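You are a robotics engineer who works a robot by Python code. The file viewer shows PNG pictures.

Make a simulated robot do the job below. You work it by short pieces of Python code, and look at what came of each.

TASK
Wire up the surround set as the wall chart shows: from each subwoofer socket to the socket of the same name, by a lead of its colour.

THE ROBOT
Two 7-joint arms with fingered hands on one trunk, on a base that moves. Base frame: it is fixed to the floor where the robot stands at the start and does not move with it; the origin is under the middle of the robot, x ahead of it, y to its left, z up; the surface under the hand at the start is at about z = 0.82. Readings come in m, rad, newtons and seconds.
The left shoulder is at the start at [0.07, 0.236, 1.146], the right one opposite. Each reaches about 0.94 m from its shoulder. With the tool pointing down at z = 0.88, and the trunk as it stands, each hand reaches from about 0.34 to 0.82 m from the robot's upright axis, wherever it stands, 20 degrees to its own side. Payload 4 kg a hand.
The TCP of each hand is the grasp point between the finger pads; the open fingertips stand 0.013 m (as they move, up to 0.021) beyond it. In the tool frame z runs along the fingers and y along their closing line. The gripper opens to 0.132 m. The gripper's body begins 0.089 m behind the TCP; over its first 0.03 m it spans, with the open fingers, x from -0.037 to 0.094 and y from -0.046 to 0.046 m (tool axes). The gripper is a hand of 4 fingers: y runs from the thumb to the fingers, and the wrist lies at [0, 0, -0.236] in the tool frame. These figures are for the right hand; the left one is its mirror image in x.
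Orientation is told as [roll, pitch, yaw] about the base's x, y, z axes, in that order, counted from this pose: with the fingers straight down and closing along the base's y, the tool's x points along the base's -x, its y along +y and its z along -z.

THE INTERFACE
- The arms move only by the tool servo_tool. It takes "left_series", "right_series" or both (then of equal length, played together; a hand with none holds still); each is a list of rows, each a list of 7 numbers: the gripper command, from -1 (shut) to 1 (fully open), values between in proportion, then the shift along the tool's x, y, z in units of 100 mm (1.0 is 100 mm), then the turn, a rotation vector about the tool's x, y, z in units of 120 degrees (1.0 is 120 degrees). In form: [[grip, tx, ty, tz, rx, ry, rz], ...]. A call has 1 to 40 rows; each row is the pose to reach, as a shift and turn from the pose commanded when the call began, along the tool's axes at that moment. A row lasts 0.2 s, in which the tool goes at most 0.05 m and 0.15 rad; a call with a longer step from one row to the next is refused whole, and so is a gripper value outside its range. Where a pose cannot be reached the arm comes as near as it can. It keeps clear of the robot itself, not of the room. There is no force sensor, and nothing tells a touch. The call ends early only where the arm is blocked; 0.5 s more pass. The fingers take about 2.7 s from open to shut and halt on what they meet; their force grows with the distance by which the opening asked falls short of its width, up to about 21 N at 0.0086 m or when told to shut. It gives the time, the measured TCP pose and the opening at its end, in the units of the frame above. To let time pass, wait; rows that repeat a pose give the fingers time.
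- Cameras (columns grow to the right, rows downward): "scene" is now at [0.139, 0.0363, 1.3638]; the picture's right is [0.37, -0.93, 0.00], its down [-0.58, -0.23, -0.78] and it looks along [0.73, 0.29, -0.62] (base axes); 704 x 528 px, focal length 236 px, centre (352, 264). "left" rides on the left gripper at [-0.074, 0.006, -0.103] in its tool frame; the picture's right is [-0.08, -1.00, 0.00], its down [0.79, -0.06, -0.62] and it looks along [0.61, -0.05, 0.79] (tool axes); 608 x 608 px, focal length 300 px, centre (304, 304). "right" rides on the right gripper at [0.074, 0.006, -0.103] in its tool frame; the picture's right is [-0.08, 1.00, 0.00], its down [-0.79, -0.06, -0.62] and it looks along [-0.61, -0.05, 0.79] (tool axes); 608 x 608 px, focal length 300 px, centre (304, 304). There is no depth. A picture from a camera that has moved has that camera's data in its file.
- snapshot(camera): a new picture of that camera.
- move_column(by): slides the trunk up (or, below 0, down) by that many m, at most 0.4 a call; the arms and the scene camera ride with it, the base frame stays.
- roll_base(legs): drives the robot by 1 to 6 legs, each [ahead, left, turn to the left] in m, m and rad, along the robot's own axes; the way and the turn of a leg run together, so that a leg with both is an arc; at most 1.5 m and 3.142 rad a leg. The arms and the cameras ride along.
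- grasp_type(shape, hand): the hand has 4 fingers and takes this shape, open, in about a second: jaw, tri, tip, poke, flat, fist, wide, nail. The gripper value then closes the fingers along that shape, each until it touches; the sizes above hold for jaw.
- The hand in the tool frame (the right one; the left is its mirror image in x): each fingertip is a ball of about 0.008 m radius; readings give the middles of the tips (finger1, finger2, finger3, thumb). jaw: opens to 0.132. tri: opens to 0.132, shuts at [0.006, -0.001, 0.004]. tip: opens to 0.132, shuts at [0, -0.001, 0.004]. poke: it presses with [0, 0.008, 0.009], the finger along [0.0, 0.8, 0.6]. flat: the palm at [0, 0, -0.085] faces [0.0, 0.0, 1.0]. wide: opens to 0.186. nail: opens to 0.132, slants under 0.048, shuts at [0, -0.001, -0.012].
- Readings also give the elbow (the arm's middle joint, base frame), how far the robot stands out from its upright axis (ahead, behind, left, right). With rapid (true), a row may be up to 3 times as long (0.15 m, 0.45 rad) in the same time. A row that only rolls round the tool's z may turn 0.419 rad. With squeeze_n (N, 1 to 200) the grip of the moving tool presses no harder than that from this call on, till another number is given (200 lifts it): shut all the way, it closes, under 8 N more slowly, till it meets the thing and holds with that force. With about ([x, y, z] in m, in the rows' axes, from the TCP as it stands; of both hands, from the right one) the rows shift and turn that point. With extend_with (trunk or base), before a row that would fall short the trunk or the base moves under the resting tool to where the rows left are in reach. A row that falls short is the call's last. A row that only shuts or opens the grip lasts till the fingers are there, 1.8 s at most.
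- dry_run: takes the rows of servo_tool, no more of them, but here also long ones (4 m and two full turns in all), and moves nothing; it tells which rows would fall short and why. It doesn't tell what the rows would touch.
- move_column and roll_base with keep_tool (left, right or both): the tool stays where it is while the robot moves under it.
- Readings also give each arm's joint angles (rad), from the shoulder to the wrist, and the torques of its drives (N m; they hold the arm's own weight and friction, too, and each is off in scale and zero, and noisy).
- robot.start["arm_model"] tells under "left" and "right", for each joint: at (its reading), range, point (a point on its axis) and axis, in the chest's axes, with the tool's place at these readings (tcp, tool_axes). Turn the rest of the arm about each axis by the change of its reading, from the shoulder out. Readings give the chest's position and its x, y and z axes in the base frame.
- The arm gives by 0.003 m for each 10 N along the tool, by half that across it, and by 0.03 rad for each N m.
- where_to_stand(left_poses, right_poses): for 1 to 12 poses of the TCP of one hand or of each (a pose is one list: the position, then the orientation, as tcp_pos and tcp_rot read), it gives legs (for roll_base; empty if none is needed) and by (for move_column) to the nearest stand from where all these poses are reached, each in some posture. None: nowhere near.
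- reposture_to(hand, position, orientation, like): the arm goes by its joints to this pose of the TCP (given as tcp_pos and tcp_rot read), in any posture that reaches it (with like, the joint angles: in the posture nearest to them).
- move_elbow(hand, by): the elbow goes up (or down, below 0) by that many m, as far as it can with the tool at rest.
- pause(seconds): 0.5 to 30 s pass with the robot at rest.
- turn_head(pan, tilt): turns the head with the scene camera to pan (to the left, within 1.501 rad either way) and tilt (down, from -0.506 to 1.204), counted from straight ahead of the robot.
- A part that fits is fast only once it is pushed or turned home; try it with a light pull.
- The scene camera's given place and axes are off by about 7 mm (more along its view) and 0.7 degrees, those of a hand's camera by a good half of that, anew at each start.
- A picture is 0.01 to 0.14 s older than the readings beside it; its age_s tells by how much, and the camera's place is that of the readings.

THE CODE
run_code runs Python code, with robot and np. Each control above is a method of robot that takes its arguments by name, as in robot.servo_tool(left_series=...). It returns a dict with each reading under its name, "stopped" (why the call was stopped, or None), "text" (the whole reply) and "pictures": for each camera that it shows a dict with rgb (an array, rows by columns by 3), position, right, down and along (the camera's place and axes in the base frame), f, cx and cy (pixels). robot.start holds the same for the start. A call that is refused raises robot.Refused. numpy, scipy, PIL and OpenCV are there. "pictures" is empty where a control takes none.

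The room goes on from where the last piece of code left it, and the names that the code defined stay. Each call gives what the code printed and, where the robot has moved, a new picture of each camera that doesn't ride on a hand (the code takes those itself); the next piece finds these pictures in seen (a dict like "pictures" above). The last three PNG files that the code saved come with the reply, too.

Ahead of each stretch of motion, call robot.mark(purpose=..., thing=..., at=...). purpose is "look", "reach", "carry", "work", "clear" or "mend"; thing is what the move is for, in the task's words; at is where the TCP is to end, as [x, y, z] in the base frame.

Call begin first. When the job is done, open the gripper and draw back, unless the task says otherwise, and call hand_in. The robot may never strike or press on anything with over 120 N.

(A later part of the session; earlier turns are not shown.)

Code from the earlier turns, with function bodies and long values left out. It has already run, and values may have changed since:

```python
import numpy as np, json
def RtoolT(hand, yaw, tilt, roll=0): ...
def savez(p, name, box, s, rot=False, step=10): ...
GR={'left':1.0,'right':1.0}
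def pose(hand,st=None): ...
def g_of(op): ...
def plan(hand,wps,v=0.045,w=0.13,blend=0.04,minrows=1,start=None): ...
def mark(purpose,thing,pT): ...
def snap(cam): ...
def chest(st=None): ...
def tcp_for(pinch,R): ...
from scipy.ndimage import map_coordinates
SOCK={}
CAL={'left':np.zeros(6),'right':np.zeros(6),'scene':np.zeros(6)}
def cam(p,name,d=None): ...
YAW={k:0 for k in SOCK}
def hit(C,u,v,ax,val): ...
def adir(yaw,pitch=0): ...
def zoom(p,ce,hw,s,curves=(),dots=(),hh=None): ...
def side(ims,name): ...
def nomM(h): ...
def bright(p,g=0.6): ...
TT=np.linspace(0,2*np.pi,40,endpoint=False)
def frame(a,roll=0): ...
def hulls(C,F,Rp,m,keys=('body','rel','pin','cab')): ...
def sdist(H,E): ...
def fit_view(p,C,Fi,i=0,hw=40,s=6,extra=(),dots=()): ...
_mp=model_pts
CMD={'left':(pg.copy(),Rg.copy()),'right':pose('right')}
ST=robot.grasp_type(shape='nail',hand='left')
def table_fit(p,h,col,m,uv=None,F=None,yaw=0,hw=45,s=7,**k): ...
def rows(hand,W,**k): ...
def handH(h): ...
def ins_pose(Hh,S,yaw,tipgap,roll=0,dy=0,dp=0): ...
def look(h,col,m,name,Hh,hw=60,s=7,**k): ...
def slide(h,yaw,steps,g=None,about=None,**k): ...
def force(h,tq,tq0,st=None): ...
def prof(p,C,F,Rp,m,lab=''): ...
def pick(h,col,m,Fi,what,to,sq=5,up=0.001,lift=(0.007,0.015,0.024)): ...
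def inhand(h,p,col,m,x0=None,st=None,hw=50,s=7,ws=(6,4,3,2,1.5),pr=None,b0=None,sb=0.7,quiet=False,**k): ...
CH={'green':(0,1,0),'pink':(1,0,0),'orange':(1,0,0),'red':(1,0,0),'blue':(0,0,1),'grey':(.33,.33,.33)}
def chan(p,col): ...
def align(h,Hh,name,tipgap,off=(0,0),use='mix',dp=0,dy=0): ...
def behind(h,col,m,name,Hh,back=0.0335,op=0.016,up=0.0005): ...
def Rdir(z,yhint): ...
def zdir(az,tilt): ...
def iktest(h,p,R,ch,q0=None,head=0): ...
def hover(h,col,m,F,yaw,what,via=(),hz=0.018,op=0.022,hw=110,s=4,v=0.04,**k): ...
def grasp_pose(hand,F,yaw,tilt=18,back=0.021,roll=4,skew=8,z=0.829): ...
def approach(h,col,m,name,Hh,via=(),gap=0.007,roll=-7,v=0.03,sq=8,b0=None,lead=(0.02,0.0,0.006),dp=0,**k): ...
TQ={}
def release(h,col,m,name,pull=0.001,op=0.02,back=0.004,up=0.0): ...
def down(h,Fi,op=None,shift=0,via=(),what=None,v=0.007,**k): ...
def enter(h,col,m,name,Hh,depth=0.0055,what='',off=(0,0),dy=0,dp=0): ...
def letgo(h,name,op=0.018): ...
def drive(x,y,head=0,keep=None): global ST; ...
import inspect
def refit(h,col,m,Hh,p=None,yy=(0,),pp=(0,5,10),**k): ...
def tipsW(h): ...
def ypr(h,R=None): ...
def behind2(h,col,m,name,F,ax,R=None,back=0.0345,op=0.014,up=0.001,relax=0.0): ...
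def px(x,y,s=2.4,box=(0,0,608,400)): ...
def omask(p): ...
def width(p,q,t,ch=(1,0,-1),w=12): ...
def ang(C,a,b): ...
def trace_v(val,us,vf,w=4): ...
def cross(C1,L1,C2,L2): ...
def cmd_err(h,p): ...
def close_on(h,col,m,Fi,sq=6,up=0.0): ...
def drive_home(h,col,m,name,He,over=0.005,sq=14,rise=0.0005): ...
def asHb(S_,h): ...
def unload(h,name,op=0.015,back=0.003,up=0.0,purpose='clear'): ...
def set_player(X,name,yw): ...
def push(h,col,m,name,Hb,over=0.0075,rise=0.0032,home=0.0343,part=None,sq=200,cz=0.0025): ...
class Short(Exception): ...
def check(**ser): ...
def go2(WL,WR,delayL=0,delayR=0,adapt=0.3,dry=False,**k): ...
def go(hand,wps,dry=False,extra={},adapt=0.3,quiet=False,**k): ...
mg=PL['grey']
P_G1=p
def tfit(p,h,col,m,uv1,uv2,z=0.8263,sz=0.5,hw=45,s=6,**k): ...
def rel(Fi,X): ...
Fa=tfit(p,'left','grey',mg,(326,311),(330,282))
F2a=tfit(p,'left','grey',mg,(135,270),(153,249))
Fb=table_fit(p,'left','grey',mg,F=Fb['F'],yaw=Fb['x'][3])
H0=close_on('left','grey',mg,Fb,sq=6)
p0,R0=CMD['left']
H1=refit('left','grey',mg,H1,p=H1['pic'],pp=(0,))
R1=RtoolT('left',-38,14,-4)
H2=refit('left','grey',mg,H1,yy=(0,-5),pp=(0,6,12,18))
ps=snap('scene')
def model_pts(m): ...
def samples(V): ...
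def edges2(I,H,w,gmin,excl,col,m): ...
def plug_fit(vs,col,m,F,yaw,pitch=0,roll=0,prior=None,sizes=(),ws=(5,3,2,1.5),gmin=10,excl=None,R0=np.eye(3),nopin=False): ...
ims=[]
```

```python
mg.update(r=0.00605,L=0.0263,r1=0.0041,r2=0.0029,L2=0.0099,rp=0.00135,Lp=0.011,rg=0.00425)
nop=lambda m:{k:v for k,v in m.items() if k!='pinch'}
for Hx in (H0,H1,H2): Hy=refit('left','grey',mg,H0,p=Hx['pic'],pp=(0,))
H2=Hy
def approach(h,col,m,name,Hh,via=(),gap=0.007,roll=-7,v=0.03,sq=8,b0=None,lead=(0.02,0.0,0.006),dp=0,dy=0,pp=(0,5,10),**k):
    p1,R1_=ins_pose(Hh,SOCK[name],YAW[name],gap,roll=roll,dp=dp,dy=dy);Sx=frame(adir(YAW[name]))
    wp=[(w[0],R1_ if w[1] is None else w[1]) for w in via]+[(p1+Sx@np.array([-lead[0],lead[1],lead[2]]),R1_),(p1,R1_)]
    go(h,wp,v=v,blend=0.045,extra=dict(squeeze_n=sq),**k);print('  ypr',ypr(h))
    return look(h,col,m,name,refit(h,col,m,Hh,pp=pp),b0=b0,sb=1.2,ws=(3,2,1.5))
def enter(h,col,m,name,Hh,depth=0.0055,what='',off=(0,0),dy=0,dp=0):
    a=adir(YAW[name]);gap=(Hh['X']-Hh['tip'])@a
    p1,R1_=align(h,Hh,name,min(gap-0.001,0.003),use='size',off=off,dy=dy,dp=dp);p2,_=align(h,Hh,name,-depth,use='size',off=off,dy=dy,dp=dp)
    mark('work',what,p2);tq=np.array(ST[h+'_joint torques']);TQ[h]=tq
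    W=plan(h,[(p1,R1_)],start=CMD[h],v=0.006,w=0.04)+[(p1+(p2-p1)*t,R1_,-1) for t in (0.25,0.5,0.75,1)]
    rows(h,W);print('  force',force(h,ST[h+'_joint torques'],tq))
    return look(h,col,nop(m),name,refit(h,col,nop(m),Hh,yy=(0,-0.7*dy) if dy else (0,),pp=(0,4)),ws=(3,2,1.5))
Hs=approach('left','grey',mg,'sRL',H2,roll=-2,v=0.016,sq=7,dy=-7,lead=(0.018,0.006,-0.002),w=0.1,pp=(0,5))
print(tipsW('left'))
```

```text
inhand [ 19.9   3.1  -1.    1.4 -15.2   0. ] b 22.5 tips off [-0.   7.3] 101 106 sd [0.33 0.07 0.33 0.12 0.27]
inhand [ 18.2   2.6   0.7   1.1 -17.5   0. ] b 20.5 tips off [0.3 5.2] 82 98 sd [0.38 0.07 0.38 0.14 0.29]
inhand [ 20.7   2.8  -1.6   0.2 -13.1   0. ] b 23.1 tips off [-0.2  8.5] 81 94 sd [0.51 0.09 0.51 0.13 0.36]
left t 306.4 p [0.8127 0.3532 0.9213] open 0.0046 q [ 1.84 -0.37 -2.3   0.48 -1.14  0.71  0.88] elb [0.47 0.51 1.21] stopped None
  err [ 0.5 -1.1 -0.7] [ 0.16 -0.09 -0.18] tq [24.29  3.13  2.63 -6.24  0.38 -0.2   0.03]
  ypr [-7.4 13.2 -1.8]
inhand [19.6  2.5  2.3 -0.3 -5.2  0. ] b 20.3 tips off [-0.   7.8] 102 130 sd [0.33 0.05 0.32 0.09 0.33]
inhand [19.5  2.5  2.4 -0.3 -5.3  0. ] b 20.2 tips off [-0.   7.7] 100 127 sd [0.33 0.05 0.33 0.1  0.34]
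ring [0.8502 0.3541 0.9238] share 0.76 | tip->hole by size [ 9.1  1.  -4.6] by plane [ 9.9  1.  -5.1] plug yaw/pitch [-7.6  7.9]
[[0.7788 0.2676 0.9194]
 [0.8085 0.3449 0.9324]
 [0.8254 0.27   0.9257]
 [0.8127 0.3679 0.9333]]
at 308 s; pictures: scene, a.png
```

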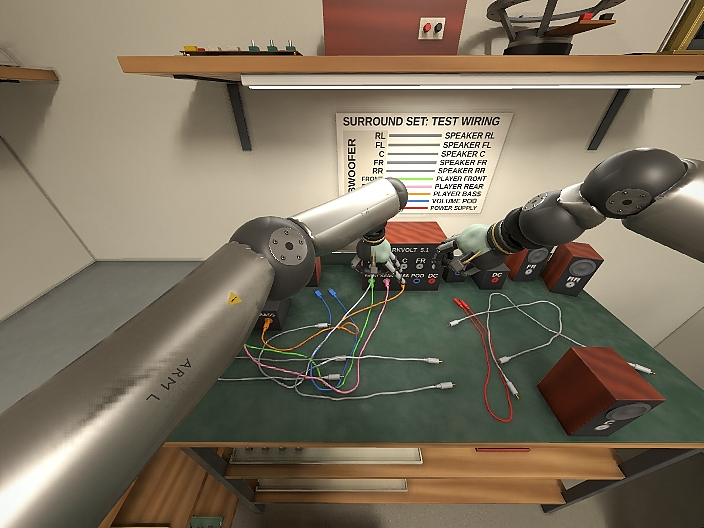

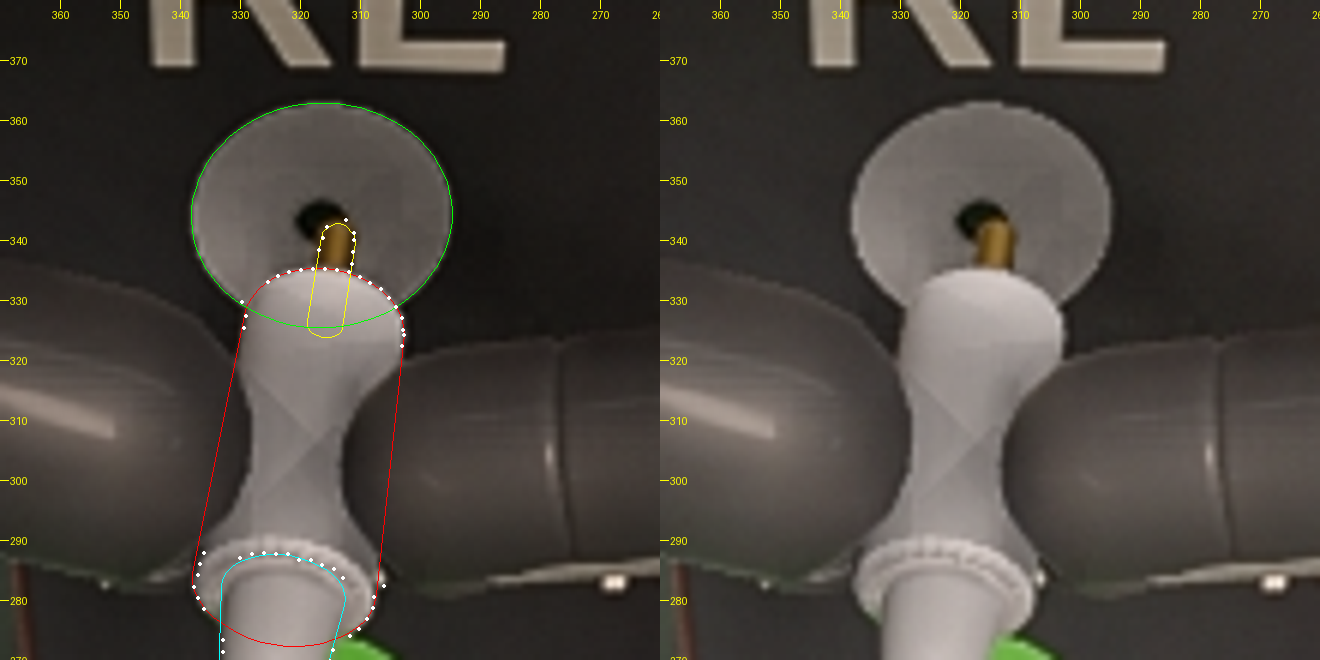

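```python
def model_pts(m):
    d=_mp(m);K=np.c_[np.zeros(40),np.cos(TT),np.sin(TT)];ex=np.array([1.,0,0])
    d['cab']=np.r_[K*0.002-ex*(m['L']+m['L2']),K*0.0024-ex*(m['L']+m['L2']+0.01)]
    d['grv']=K*m.get('r',0.006)-ex*(m['L']-m.get('rg',0.0006));return d
def edges2(I,H,w,gmin,excl,col,m):
    out={};ax=H['pin'][0].mean(0)-H['rel'][0].mean(0);ax/=np.linalg.norm(ax);ss=np.arange(-w-.5,w+.51,0.25)
    def prof_(val,Pp,n): Q=Pp[:,None]+ss[None,:,None]*n[:,None];return map_coordinates(val,[Q[...,1]-.5,Q[...,0]-.5],order=1,mode='nearest')
    for k in ['body','rel']+(['pin'] if 'pinch' in m else [])+(['grv'] if 'rg' in m else []):
        Pp,n=samples(H[k][0])
        if k=='grv': keep=n@ax>0.8
        elif k=='pin': keep=sdist(H['body'],Pp)>1.3
        else: keep=(sdist(H['rel' if k=='body' else 'body'],Pp)>1.2)&(sdist(H['cab'],Pp)>0.5)
        if excl is not None: keep&=~excl(Pp)
        Pp,n=Pp[keep],n[keep];E=[]
        if len(Pp):
            D=lambda ch:(lambda V:V[:,:-4]-V[:,4:])(prof_(I@np.array(ch,float),Pp,n))
            if k=='grv':
                G=np.abs(D((.33,.33,.33)));first=np.array([np.nonzero(g>=0.55*g.max())[0].max() for g in G])
                G=G*(np.arange(G.shape[1])[None]>=first[:,None]-6)
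            elif k=='pin': G=D(m['pinch'])
            elif col=='grey': G=np.maximum(np.abs(D((.33,.33,.33))),1.3*D((.5,-1,.5)))
            else: G=D(CH[col])
            kk=G.argmax(1);g=G.max(1)
            for i in range(len(Pp)):
                if g[i]<gmin or kk[i] in (0,G.shape[1]-1): continue
                a,b=max(0,kk[i]-4),min(G.shape[1],kk[i]+5);ww=np.clip(G[i,a:b]-0.4*g[i],0,None)+1e-9
                E.append(Pp[i]+n[i]*((ss[a+2:b+2]*ww).sum()/ww.sum()))
        out[k]=np.array(E).reshape(-1,2)
    return out
mg['rg']=0.0006;ims=[]
for pc_,Fx in [(Fb['pic'],Fb),(P_G1,Fb),(P_G1,Fa)]:
    C=cam(pc_,'left');Fz=plug_fit([(pc_,C)],'grey',mg,Fx['F'],Fx['x'][3],prior=lambda x:[(x[2]-826)/0.3,x[4]/0.2],sizes=('rg',),ws=(2,1.5,1.5));print(Fz['x'].round(2),Fz['n'],Fz['N'])
for Hx in (H0,H1,H2,Hs):
    Hy=inhand('left',Hx['pic'],'grey',mg,(H0 if Hx is not Hs else Hs)['x'],ws=(4,3,2,1.5),hw=45,s=5);ims.append(Hy['im'])
side(ims,'a.png')
```

```text
[666.88 494.56 826.02 -27.68   0.     0.01   0.51] 165 174
[665.9  494.29 826.01 -27.88  -0.    -0.01   0.6 ] 149 168
[696.69 490.54 825.98 -49.84  -0.     0.01   0.19] 123 132
inhand [ 19.3   3.   -0.5   1.5 -15.9   0. ] b 21.9 tips off [0.  6.7] 94 98 sd [0.3  0.07 0.31 0.12 0.25]
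inhand [ 20.    2.8  -1.1   0.7 -14.5   0. ] b 22.5 tips off [0.  7.6] 88 98 sd [0.34 0.06 0.36 0.11 0.25]
inhand [ 20.7   2.8  -1.7   0.3 -13.7   0. ] b 23.2 tips off [-0.1  8.3] 77 91 sd [0.42 0.08 0.44 0.13 0.27]
inhand [20.4  2.6  1.7 -0.6 -2.8  0. ] b 20.9 tips off [-0.2  9.2] 121 137 sd [0.27 0.05 0.27 0.09 0.26]
at 308 s; pictures: a.png
```

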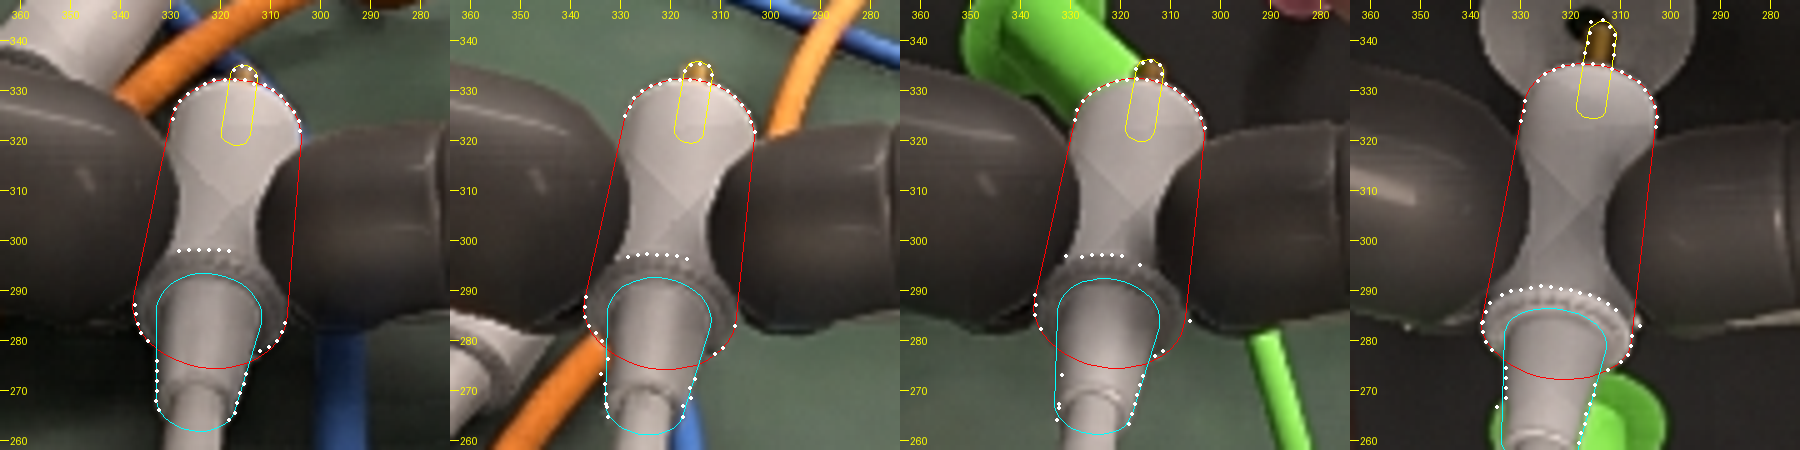

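```python
Hs=look('left','grey',mg,'sRL',Hy,ws=(3,2,1.5))
def align2(h,Hh,name,tipgap,ypr_,off=(0,0)):
    """commanded pose with the hand at the given yaw/tilt/roll and the pin tip on the socket's axis"""
    a=adir(YAW[name]);Rn=RtoolT(h,*ypr_);Q=Rn@Hh['Rw'].T
    tip=Hh['X']-a*tipgap+frame(a)@np.r_[0,off]/1000;pn=tip+Q@(Hh['pw']-Hh['tip']);b=Q@Hh['Rp'][:,0]
    return CMD[h][0]+pn-Hh['pw'],Q@CMD[h][1],np.degrees([np.arctan2(b[1],b[0])-np.radians(YAW[name]),np.arcsin(b[2])]).round(1)
for y_ in [(-6,8,-10),(-6,6,-14),(-6,8,-16)]:
    p2,R2,an=align2('left',Hs,'sRL',-0.007,y_);print(y_,an,p2,end=' ')
    try: go('left',[(p2,R2)],dry=True)
    except Short as e: print(e)
    iktest('left',p2,R2,chest()[0],ST['left_joint angles'])
```

```text
inhand [20.5  2.6  1.6 -0.6 -2.7  0. ] b 21.0 tips off [-0.2  9.3] 127 139 sd [0.26 0.05 0.27 0.09 0.26]
ring [0.8503 0.3541 0.9238] share 0.76 | tip->hole by size [ 8.1  1.1 -4.5] by plane [ 8.8  1.1 -4.9] plug yaw/pitch [-7.8 10.5]
(-6, 8, -10) [-5.7  5.3] [0.8268 0.3536 0.9205] 3 rows ok
left [0.827 0.354 0.921] [ 1.82 -0.34 -2.55  0.43 -0.8   1.04  1.14] err 0.000 0.012 elb [0.48 0.52 1.2 ] w5 [0.73 0.38 1.18]
(-6, 6, -14) [-5.8  3.3] [0.8266 0.3536 0.9218] 4 rows ok
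left [0.827 0.354 0.922] [ 1.81 -0.31 -2.55  0.42 -0.72  1.11  1.19] err 0.000 0.009 elb [0.49 0.53 1.2 ] w5 [0.74 0.4  1.18]
(-6, 8, -16) [-5.1  5.2] [0.8267 0.3531 0.9209] 4 rows ok
left [0.827 0.353 0.921] [ 1.78 -0.3  -2.41  0.38 -0.9   1.01  1.01] err 0.000 0.000 elb [0.49 0.53 1.19] w5 [0.74 0.4  1.19]
at 311 s; pictures: scene, a.png
```

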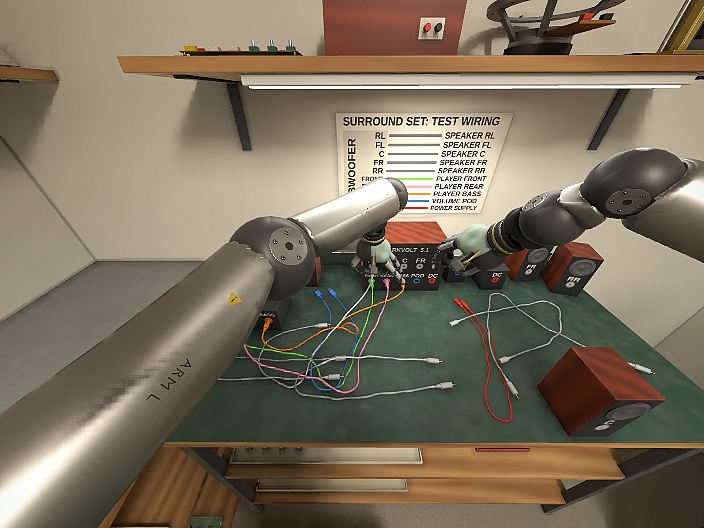

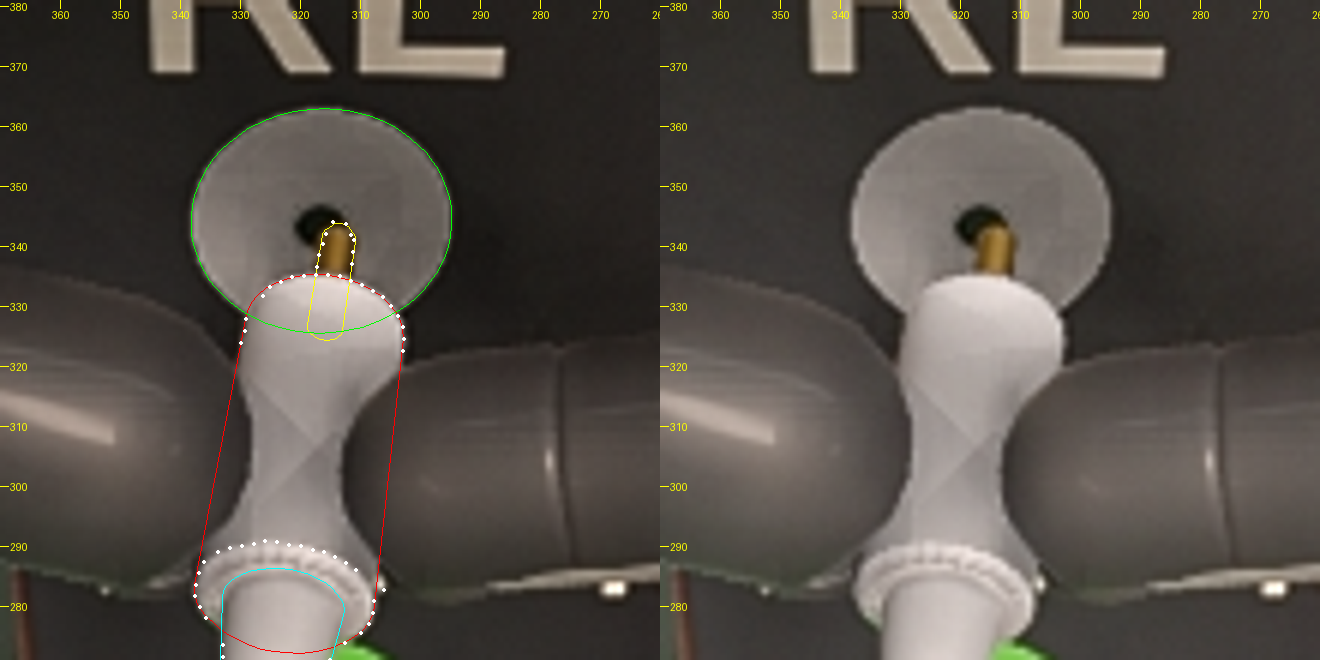

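```python
p2,R2,an=align2('left',Hs,'sRL',0.0025,(-6,7,-13));print(an)
mark('work','grey plug into subwoofer RL',p2+[0.01,0,0])
go('left',[(p2,R2)],v=0.005,w=0.06,adapt=0)
Hs2=look('left','grey',mg,'sRL',refit('left','grey',mg,Hs,pp=(0,4)),ws=(3,2,1.5));print(tipsW('left'))
```

```text
[-5.6  4.3]
left t 313.3 p [0.8158 0.3536 0.9209] open 0.0041 q [ 1.85 -0.28 -2.38  0.52 -0.91  0.95  1.05] elb [0.48 0.54 1.21] stopped None
  err [-1.3  0.  -0.3] [ 0.17 -0.26 -0.13] tq [25.82  2.91  2.6  -6.86  0.43 -0.01  0.  ]
inhand [20.3  2.6  1.3 -0.6 -3.1  0. ] b 20.8 tips off [-0.3  9.4] 131 143 sd [0.26 0.05 0.27 0.08 0.26]
inhand [20.3  2.6  1.3 -0.6 -3.1  0. ] b 20.8 tips off [-0.3  9.5] 133 145 sd [0.26 0.05 0.26 0.09 0.26]
ring [0.8508 0.354  0.9256] share 0.82 | tip->hole by size [ 4.3 -1.1 -0.4] by plane [ 4.5 -1.1 -0.4] plug yaw/pitch [-5.4  4. ]
[[0.784  0.2691 0.9388]
 [0.8132 0.3474 0.9338]
 [0.831  0.2726 0.9385]
 [0.817  0.3702 0.9299]]
at 315 s; pictures: scene, a.png
```

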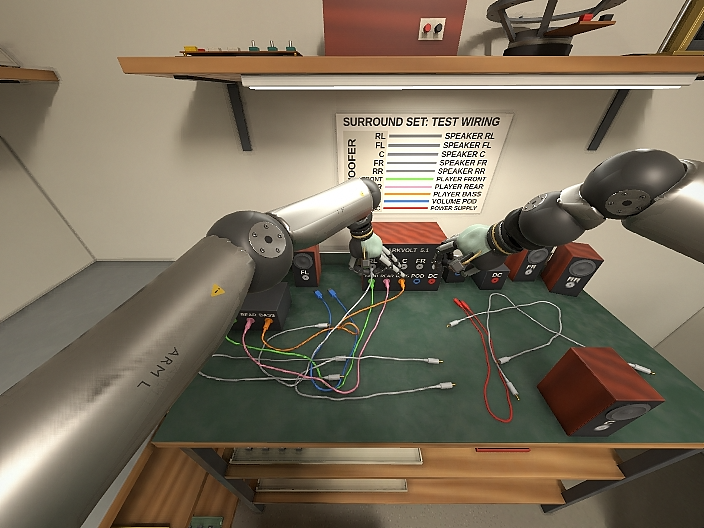

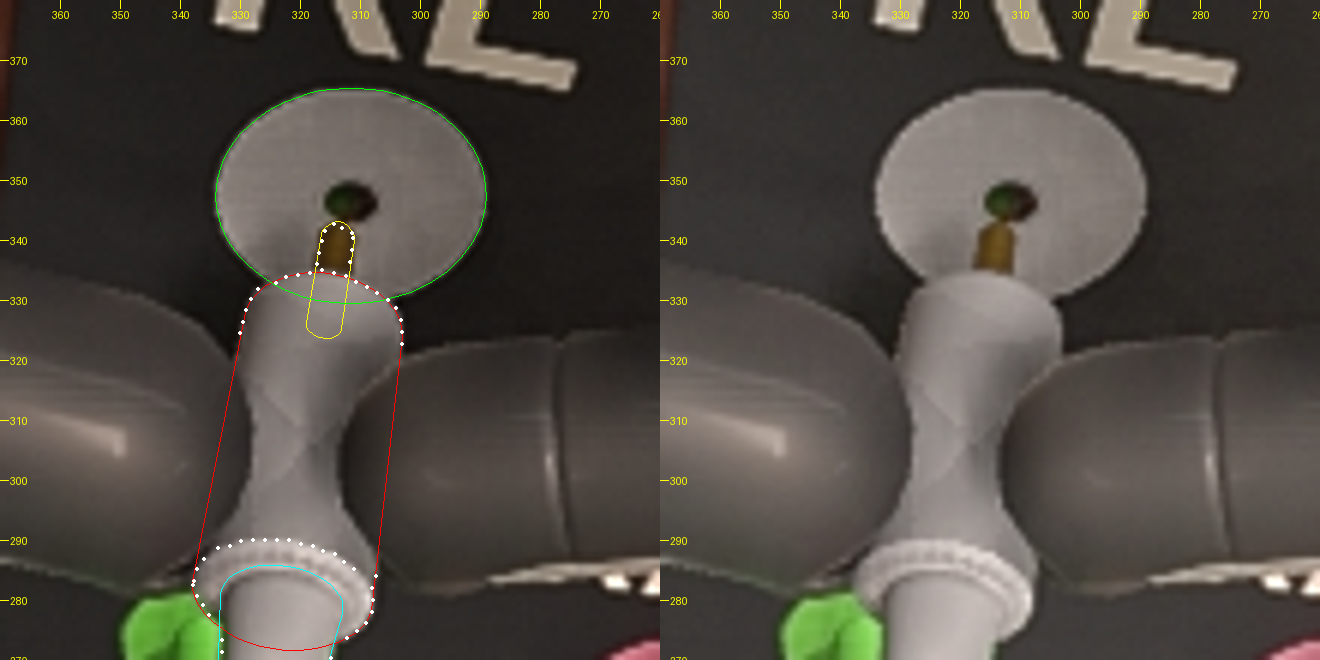

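```python
TQ['left']=np.array(ST['left_joint torques'])
slide('left',0,[(2,-1.1,-0.7),(4.4,-1.1,-0.9),(6.5,-1.3,-0.7),(8.5,-1.8,-0.1),(10.3,-2.3,0.4)]);print(force('left',ST['left_joint torques'],TQ['left']))
He=look('left','grey',nop(mg),'sRL',refit('left','grey',nop(mg),Hs2,yy=(0,3),pp=(0,-4,4)),ws=(3,2,1.5))
```

```text
t 317.9 err [-3.6  1.5  0.2] [0.24 0.02 0.05] open 0.004 [-0.0006  0.0091 -0.0113  0.001  -0.0142 -0.0125] tq [26.54  1.96  1.62 -8.93  1.11 -0.62  0.01]
[ 3.6 -1.9  1.3]
inhand [19.5  2.8  1.6  0.2 -4.2  0. ] b 20.2 tips off [-0.2  8.8] 100 110 sd [0.27 0.07 0.27 0.15 0.28]
inhand [19.7  3.   1.4  0.4 -4.1  0. ] b 20.4 tips off [-0.3  9.1] 98 112 sd [0.27 0.07 0.28 0.15 0.29]
ring [0.8498 0.3544 0.9244] share 0.75 | tip->hole by size [-4.  -0.   0.6] by plane [-2.8 -0.2 -0.4] plug yaw/pitch [-4.7  2.7]
at 320 s; pictures: scene, a.png
```

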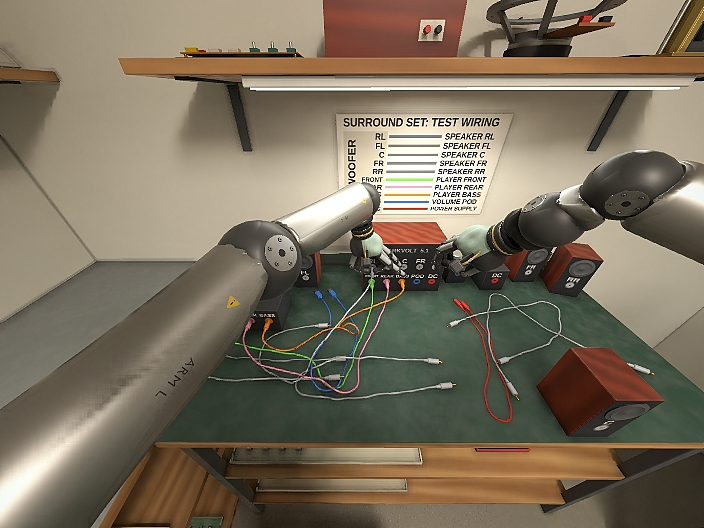

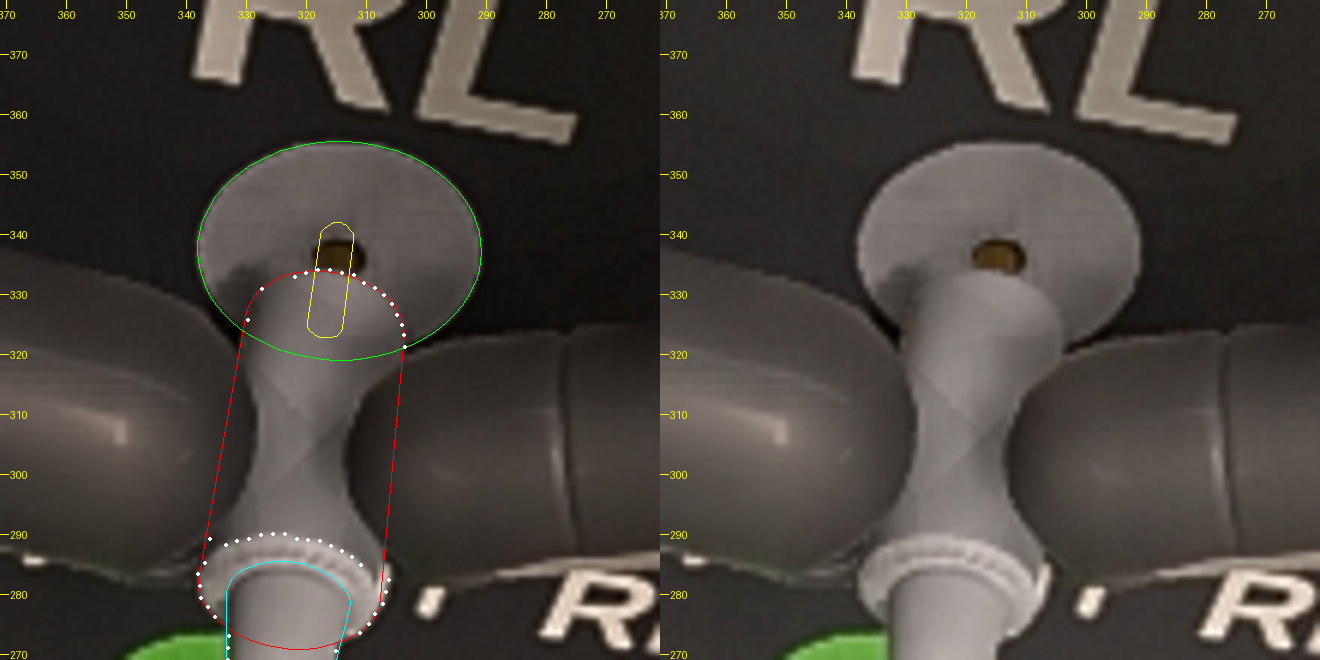

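```python
pin_=He['Fw']-He['Rp'][:,0]*0.0205
slide('left',0,[(0.5,-1.3,0.7,-1.5),(1.5,-2.5,1.2,-3),(3.5,-2.8,1.3,-4.5),(5.5,-2.8,1.3,-5.5)],about=pin_+CMD['left'][0]-He['pw'],squeeze_n=9);print(force('left',ST['left_joint torques'],TQ['left']),tipsW('left')[2],ypr('left'))
He2=look('left','grey',nop(mg),'sRL',refit('left','grey',nop(mg),He,yy=(0,5,10),pp=(0,-4)),ws=(3,2,1.5))
```

```text
t 323.1 err [-6.   2.6 -0.2] [ 0.11 -0.15  3.93] open 0.0035 [ 0.0004  0.0083 -0.0112 -0.0003 -0.0151 -0.0107] tq [26.48  0.18  3.42 -8.41  1.48  0.21 -0.04]
[ 0.5 -4.6  2.7] [0.8398 0.2697 0.9404] [ -7.3   7.  -13.1]
inhand [18.3  4.3  0.5  2.2 -4.6  0. ] b 19.2 tips off [-0.2  8.9] 102 118 sd [0.25 0.09 0.26 0.18 0.26]
inhand [18.3  4.3  1.   2.1 -3.4  0. ] b 19.0 tips off [-0.2  8.9] 103 120 sd [0.26 0.09 0.27 0.17 0.28]
ring [0.8504 0.3544 0.9249] share 0.67 | tip->hole by size [-3.9  0.1  0.2] by plane [-3.3  0.  -0.3] plug yaw/pitch [-4.5  3.1]
at 325 s; pictures: scene, a.png
```

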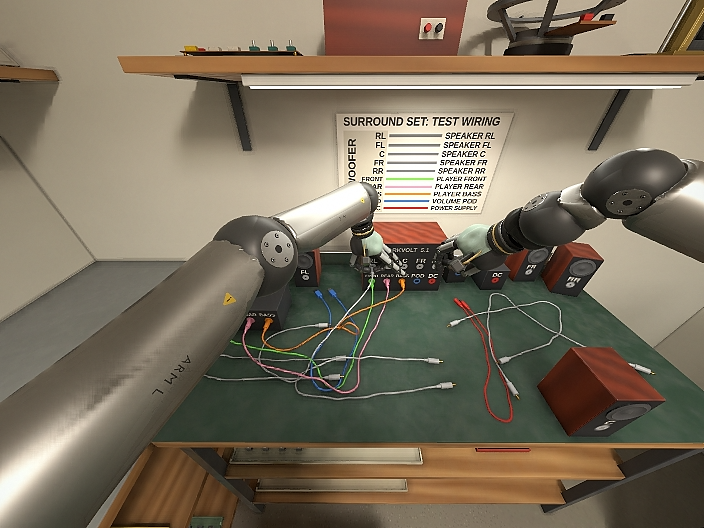

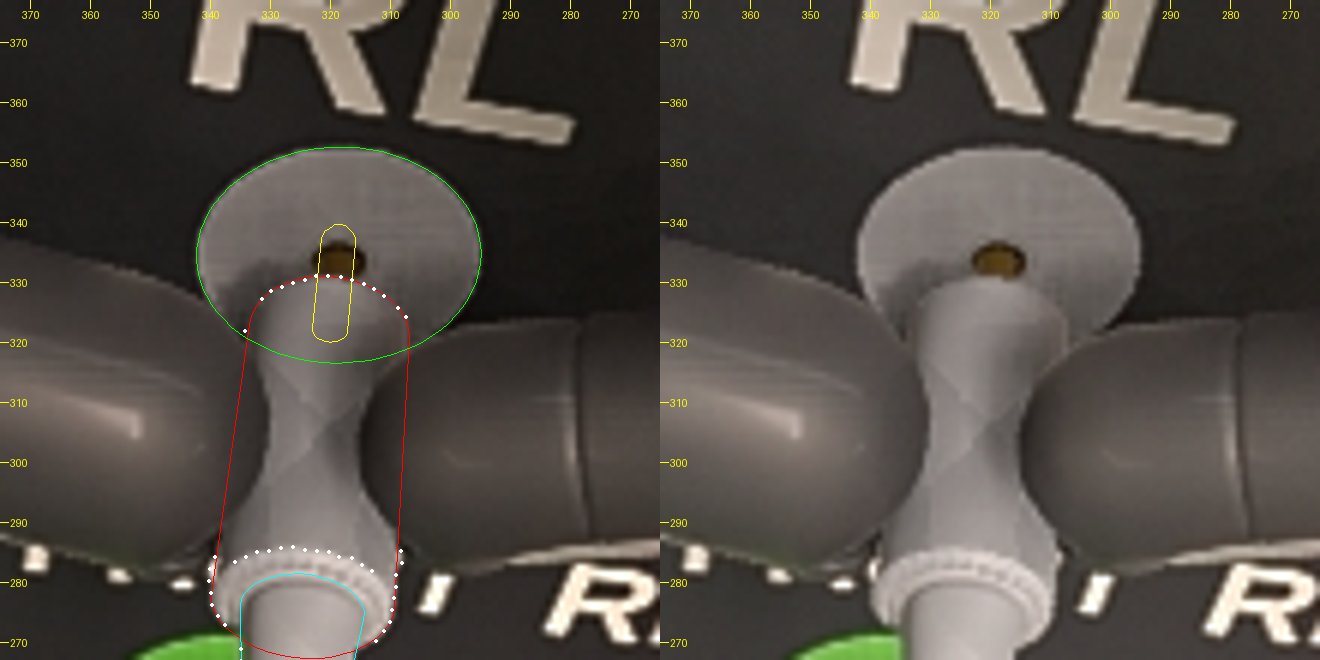

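```python
CMD['left']=pose('left')
Hb=behind2('left','grey',nop(mg),'sRL',He2['Fw']+(CMD['left'][0]-He2['pw']),adir(-3,3),R=RtoolT('left',-4,16,-8),up=0.003)
savez(bright(Hb['pic'],0.8),'b.png',(150,120,500,420),2.5,True,20)
```

```text
t 330.1 err [-1.7 -2.7  0.2] [-0.04  0.09 -0.86] open 0.0138 [ 0.0002  0.0152 -0.0111 -0.0001 -0.0172 -0.0129] tq [23.84  2.51  4.37 -6.37  0.55 -0.09  0.02]
inhand [25.1  5.2 10.2  5.6 -8.5  0. ] b 25.4 tips off [-1.8 -2. ] 17 34 sd [1.72 0.33 1.3  0.3  2.54]
ring [0.8505 0.3531 0.9241] share 0.71 | tip->hole by size [ 6.1 -3.6 -6.7] by plane [ 6.6 -3.7 -6.9] plug yaw/pitch [1.8 6.5]
tips rel. socket [-42.    0.4   1. ] tail rel. socket [-42.2   2.5   2.6] gap 17.1
at 330 s; pictures: scene, a.png, b.png
```

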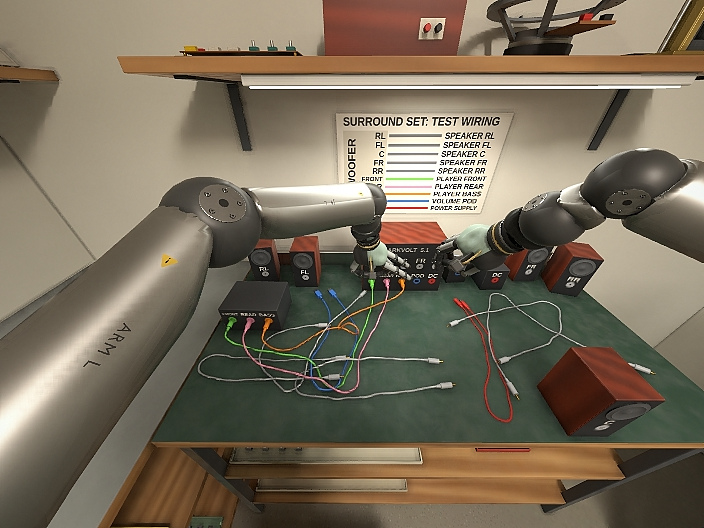

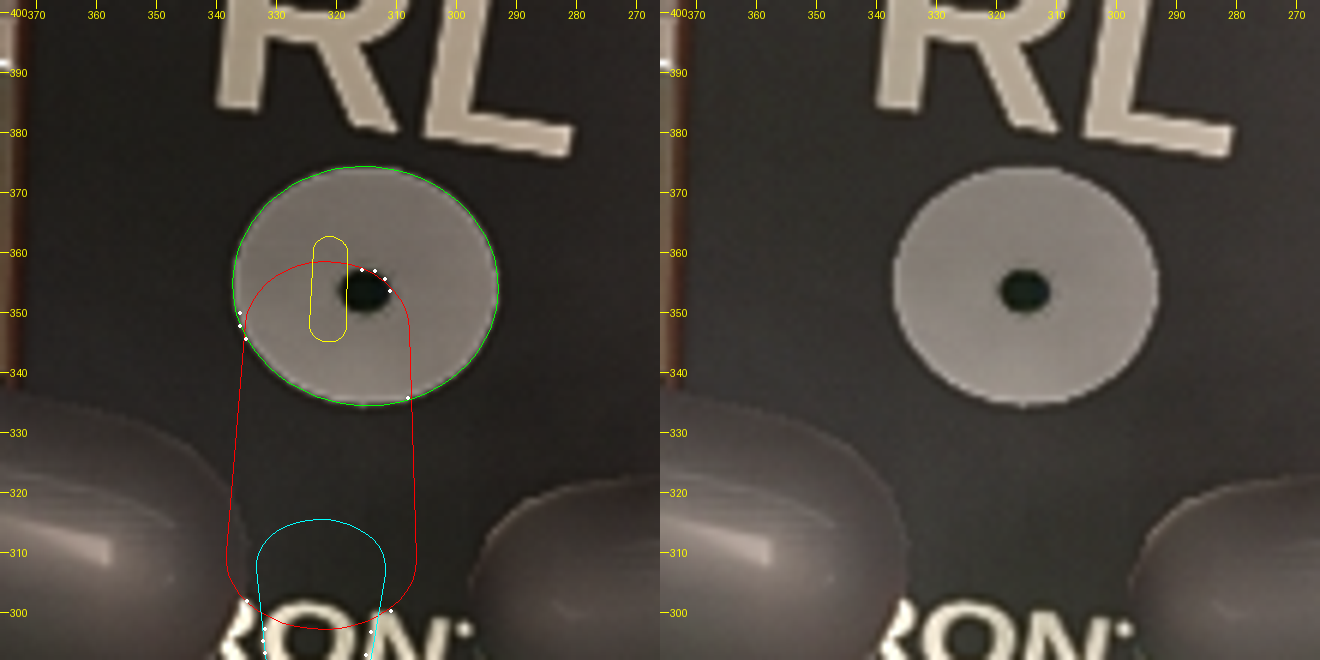

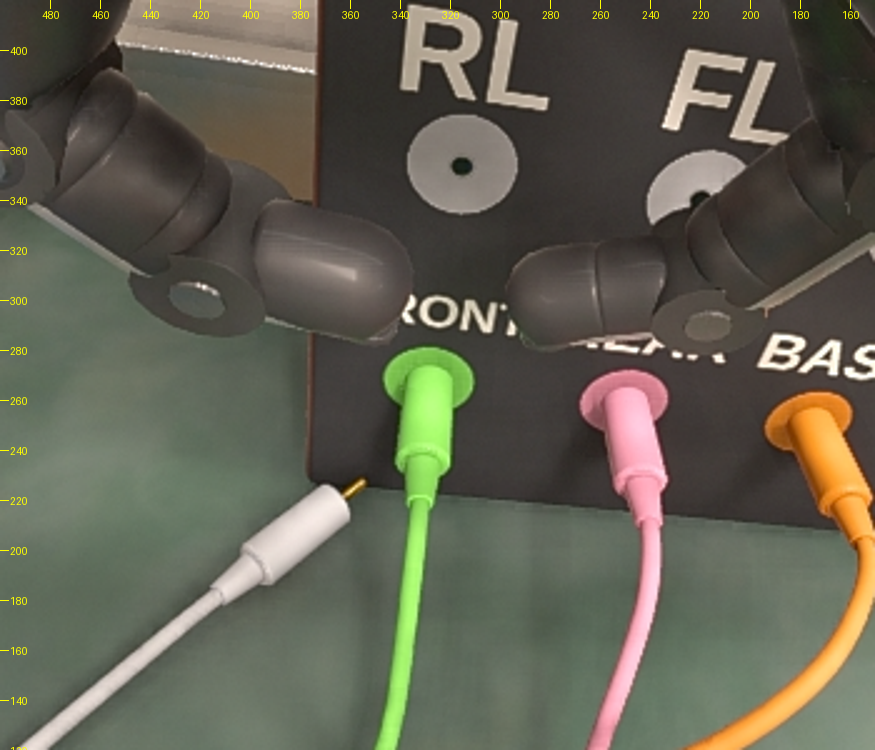

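```python
Fb=tfit(Hb['pic'],'left','grey',mg,(367,217),(397,193));Fb['im'].save('a.png')
ch=chest()[0]
gk=dict(tilt=17,back=0.0225,roll=4,skew=-12,z=0.829)
pg,Rg=grasp_pose('right',Fb['F'],Fb['x'][3],**gk);iktest('right',pg,Rg,ch,ST['right_joint angles'])
iktest('right',(0.832,0.353,0.917),RtoolT('right',0,14,0),ch,ST['right_joint angles'])
print(CAL, ypr('right',Rg), ST['right_shape'])
C=cam(Hb['pic'],'left');print([hit(C,*q,0,x).round(4) for q,x in [((331,216),0.811),((334,180),0.79),((338,150),0.775),((345,120),0.76)]])
```

```text
grey [840.9 372.8 826.1 -39.9   2.   -0. ] 154 186
right [0.828 0.386 0.819] [ 1.63 -0.38 -2.55  0.38 -1.15  0.62  1.85] err 0.000 0.005 elb [0.48 0.33 1.14] w5 [0.72 0.47 1.09]
right [0.832 0.353 0.917] [ 1.9  -0.03 -2.2   0.83 -1.14  0.48  0.93] err 0.000 0.000 elb [0.5  0.22 1.24] w5 [0.73 0.37 1.21]
{'left': array([-0.0035,  0.0018,  0.0011,  0.0019,  0.0044, -0.0035]), 'right': array([-0.0023,  0.0008,  0.0028,  0.0027, -0.0003, -0.0013]), 'scene': array([ 0.0038, -0.0016,  0.0027, -0.0041,  0.0055,  0.0047])} [-51.9  17.    4. ] jaw
[array([0.811 , 0.3525, 0.8661]), array([0.79  , 0.3528, 0.8681]), array([0.775 , 0.3537, 0.8713]), array([0.76  , 0.3559, 0.8809])]
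at 330 s; pictures: a.png
```

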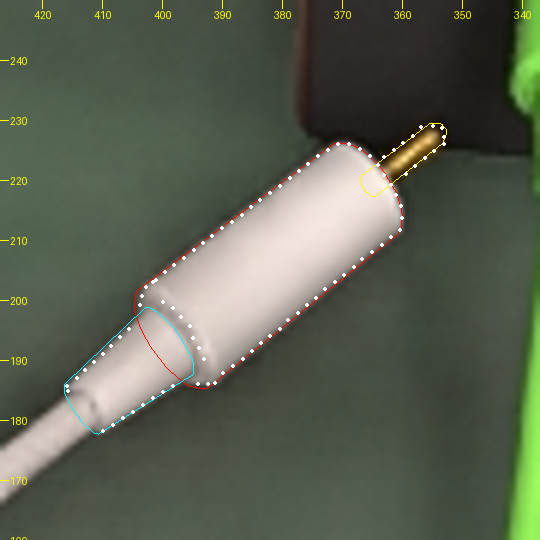

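```python
def handcaps(h,shut=False):
    s=1 if h=='right' else -1;o=0.009 if shut else 0
    ch_={'thumb':[((0,-0.019+o*.6,0.0125),.008),((0,-0.040+o*.6,0.0185),.010),((0,-0.058,0.048),.013),((0,-0.04,0.095),.016)],
         'f2':[((0,0.0185-o,0.011),.008),((0,0.038-o,0.0176),.009),((0,0.055-o/2,0.047),.011),((0,0.032,0.09),.012)]}
    for nm,x in (('front',0.023),('rear',-0.023)):
        ch_[nm]=[((x,0.078,-0.004),.008),((x,0.074,0.018),.009),((x,0.06,0.05),.011),((x,0.032,0.09),.0125)] if shut else [((x,0.103,0.012),.008),((x,0.089,0.03),.009),((x,0.068,0.056),.011),((x,0.032,0.09),.0125)]
    for i,(x,y) in enumerate([(0.014,0.022),(0.014,-0.022),(-0.014,0.022),(-0.014,-0.022)]): ch_['palm%d'%i]=[((x,y,0.105),.024),((x*.6,y*.6,0.17),.026),((0,0,0.236),.04)]
    ch_['cam']=[((-0.078,0.006,0.108),.018),((-0.045,0.006,0.16),.012)]
    out={}
    for k,L in ch_.items():
        P=[];r=[]
        for (a,ra),(b,rb) in zip(L[:-1],L[1:]):
            for t in np.linspace(0,1,7): P.append((np.array(a)*(1-t)+np.array(b)*t)*[1,s,1]);r.append(ra*(1-t)+rb*t)
        out[k]=(np.array(P),np.array(r))
    return out
def boxd(P,B):
    c,yw,d,w,top=B;Q=(P-np.r_[c,0.82])@frame(adir(yw));q=np.c_[np.abs(Q[:,0]-d/2)-d/2,np.abs(Q[:,1])-w/2,Q[:,2]-(top-0.82)]
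    return np.linalg.norm(np.maximum(q,0),axis=1)+np.minimum(q.max(1),0)
BOX={'sub':((0.851,0.2515),0,0.15,0.261,1.005),'player':((0.683,0.695),-0.8,0.116,0.156,0.906),'FLs':((0.870,0.576),0,0.10,0.079,0.968),'RLs':((0.888,0.716),11.6,0.10,0.079,0.968),
     'PODb':((0.895,0.049),3,0.07,0.075,0.906),'DCb':((0.86,-0.059),4,0.11,0.077,0.906),'FRs':((0.902,-0.198),0,0.10,0.079,0.968),'RRs':((0.8335,-0.292),-17.3,0.10,0.079,0.968),'Cs':((0.427,-0.045),0,0.10,0.079,0.968)}
PLUGGED=['sFRONT','sREAR','sBASS','pFRONT','pREAR','pBASS']
def clear(h,p,R,shut=False,lim=0.012,skip=()):
    Rh=R@handH(h);out=[]
    for k,(P,r) in handcaps(h,shut).items():
        W=p+P@Rh.T
        D={b:(boxd(W,B)-r).min() for b,B in BOX.items()};D['table']=(W[:,2]-r).min()-0.82
        for n_ in PLUGGED:
            if n_ in skip: continue
            a=adir(YAW[n_]);t=np.clip((SOCK[n_]-W)@a,0,0.045);D[n_]=(np.linalg.norm(W-(SOCK[n_]-np.outer(t,a)),axis=1)-r-np.where(t<0.028,0.006,0.0035)).min()
        out+=['%s-%s %.0f'%(k,b,d*1000) for b,d in D.items() if d<(lim if b!='table' else 0.004)]
    return out
for gk in [dict(tilt=19,back=0.0225,roll=6,skew=-6,z=0.829),dict(tilt=17,back=0.0225,roll=6,skew=-14,z=0.829),dict(tilt=22,back=0.0225,roll=6,skew=0,z=0.829),dict(tilt=14,back=0.0225,roll=6,skew=-22,z=0.829)]:
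    pg,Rg=grasp_pose('right',Fb['F'],Fb['x'][3],**gk);print(gk,clear('right',pg,Rg));print('   above',clear('right',pg+[0,0,0.03],Rg));iktest('right',pg,Rg,ch,ST['right_joint angles'])
for gk in [dict(tilt=17,back=0.0225,roll=5,skew=12,z=0.829),dict(tilt=17,back=0.0225,roll=6,skew=24,z=0.829)]:
    pg,Rg=grasp_pose('left',Fb['F'],Fb['x'][3],**gk);print(gk,clear('left',pg,Rg));print('   above',clear('left',pg+[0,0,0.03],Rg));iktest('left',pg,Rg,ch,ST['left_joint angles'])
```

```text
{'tilt': 19, 'back': 0.0225, 'roll': 6, 'skew': -6, 'z': 0.829} ['thumb-table 1', 'f2-table 3']
   above ['thumb-sFRONT 1']
right [0.829 0.387 0.819] [ 1.66 -0.23 -2.16  0.56 -1.22  0.21  1.7 ] err 0.000 0.000 elb [0.5  0.29 1.16] w5 [0.72 0.45 1.11]
{'tilt': 17, 'back': 0.0225, 'roll': 6, 'skew': -14, 'z': 0.829} ['thumb-table 1', 'f2-table 3', 'front-sub 10', 'palm0-sub 10']
   above ['thumb-sFRONT 6', 'front-sub 10', 'palm0-sub 10']
right [0.828 0.386 0.819] [ 1.7  -0.32 -2.51  0.56 -1.08  0.56  2.  ] err 0.000 0.000 elb [0.49 0.31 1.16] w5 [0.72 0.46 1.09]
{'tilt': 22, 'back': 0.0225, 'roll': 6, 'skew': 0, 'z': 0.829} ['thumb-table 1', 'f2-table 3']
   above ['thumb-sFRONT -2']
right [0.829 0.387 0.819] [ 1.63 -0.15 -1.96  0.67 -1.26 -0.04  1.58] err 0.000 0.000 elb [0.5  0.26 1.15] w5 [0.72 0.44 1.11]
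{'tilt': 14, 'back': 0.0225, 'roll': 6, 'skew': -22, 'z': 0.829} ['thumb-table 1', 'f2-sub 9', 'f2-table 3', 'front-sub 2', 'palm0-sub 3']
   above ['thumb-sFRONT 10', 'f2-sub 9', 'front-sub 2', 'palm0-sub 3']
right [0.828 0.386 0.818] [ 1.63 -0.36 -2.55  0.38 -1.13  0.66  2.03] err 0.001 0.016 elb [0.48 0.32 1.14] w5 [0.73 0.46 1.09]
{'tilt': 17, 'back': 0.0225, 'roll': 5, 'skew': 12, 'z': 0.829} ['thumb-table 1', 'f2-table 3']
   above ['f2-sFRONT 5']
left [0.823 0.383 0.818] [ 1.77 -0.15 -2.55  0.76 -0.44  0.8   0.55] err 0.000 0.000 elb [0.5  0.59 1.19] w5 [0.73 0.46 1.09]
{'tilt': 17, 'back': 0.0225, 'roll': 6, 'skew': 24, 'z': 0.829} ['thumb-sub 9', 'thumb-table 0', 'f2-table 3', 'palm1-sub 8']
   above ['thumb-sub 9', 'palm1-sub 8']
left [0.822 0.383 0.818] [ 1.7  -0.18 -2.55  0.58 -0.49  0.96  0.28] err 0.000 0.000 elb [0.5  0.57 1.16] w5 [0.75 0.46 1.09]
at 330 s; pictures: none, as the robot has not moved
```

```python
gk=dict(tilt=17.5,back=0.0225,roll=5.5,skew=-13,z=0.829)
pg,Rg=grasp_pose('right',Fb['F'],Fb['x'][3],**gk)
mark('mend','grey plug that fell out of subwoofer RL',pg)
ST=robot.grasp_type(shape='nail',hand='right');GR['right']=1.0;print(ST['right_opening'],ST['time'])
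R1=RtoolT('left',-50,14,-4);p0=CMD['left'][0]
WL=plan('left',[(p0+[-0.04,0.02,0.005],None,g_of(0.02)),(tcp_for((0.655,0.575,0.93),R1),R1)],start=CMD['left'],v=0.04,blend=0.04)
ad=adir(Fb['x'][3])
WR=plan('right',[((0.745,0.33,0.99),RtoolT('right',-30,22,4),g_of(0.05)),(pg-ad*0.03+[0,0,0.065],Rg,g_of(0.02)),(pg-ad*0.012+[0,0,0.028],Rg)],start=CMD['right'],v=0.03,blend=0.04)
print(len(WL),len(WR))
for w in WR[::2]: print(w[0].round(3),round(w[2],2),clear('right',w[0],w[1]))
go2(WL,WR,delayR=2,dry=True)
```

```text
0.1316 331.3
10 16
[0.703 0.206 1.047] 0.94 []
[0.712 0.235 1.033] 0.67 []
[0.723 0.267 1.019] 0.36 []
[0.734 0.298 1.004] 0.06 []
[0.75  0.333 0.981] -0.25 []
[0.773 0.366 0.94 ] -0.46 []
[0.797 0.394 0.897] -0.63 []
[0.816 0.397 0.855] -0.7 []
18 rows ok
at 331 s; pictures: scene
```

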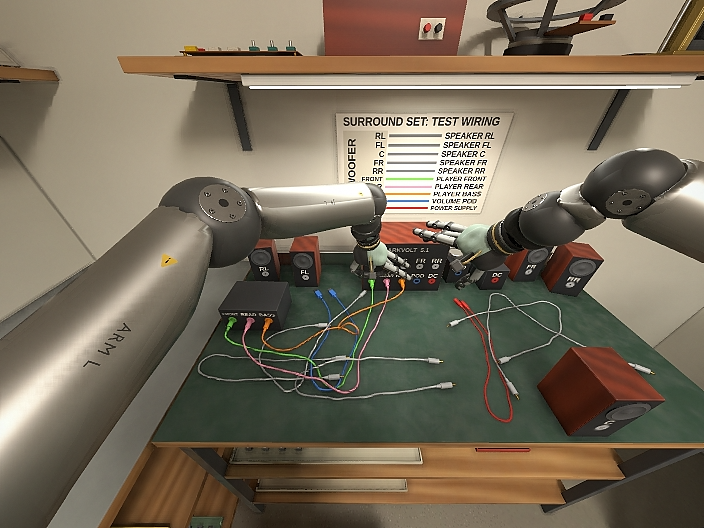

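```python
go2(WL,WR,delayR=4)
p=snap('right');Fb=table_fit(p,'right','grey',mg,F=Fb['F'],yaw=Fb['x'][3]);Fb['pic']=p
side([Fb['im'],zoom(bright(p,0.8),(304,304),300,1)],'a.png');print(ST['right_fingertips'])
```

```text
left t 336.6 p [0.6556 0.5695 0.9183] open 0.0192 q [ 2.18  0.62 -2.21  1.83 -0.92  0.4   0.37] elb [0.42 0.84 1.3 ] stopped None
  err [ 1.1 -1.8 -0.9] [-0.15  0.24 -0.62] tq [19.33 -2.1   8.08 -3.58  0.48  0.   -0.02]
right t 336.6 p [0.8202 0.391  0.8445] open 0.0207 q [ 1.74 -0.28 -2.3   0.59 -1.22  0.4   1.87] elb [0.49 0.3  1.18] stopped None
  err [ 1.2 -2.8 -2.1] [-0.21 -0.11  0.18] tq [24.82  2.78  2.71 -6.7  -0.24 -0.46  0.11]
grey [841.5 372.4 826.3 -38.4   0.2   0. ] 153 156
[[0.0234, 0.1009, -0.0114], [0.0001, 0.0173, -0.0108], [-0.0237, 0.1031, -0.0129], [-0.0004, -0.0198, -0.0128]]
at 337 s; pictures: scene, a.png
```

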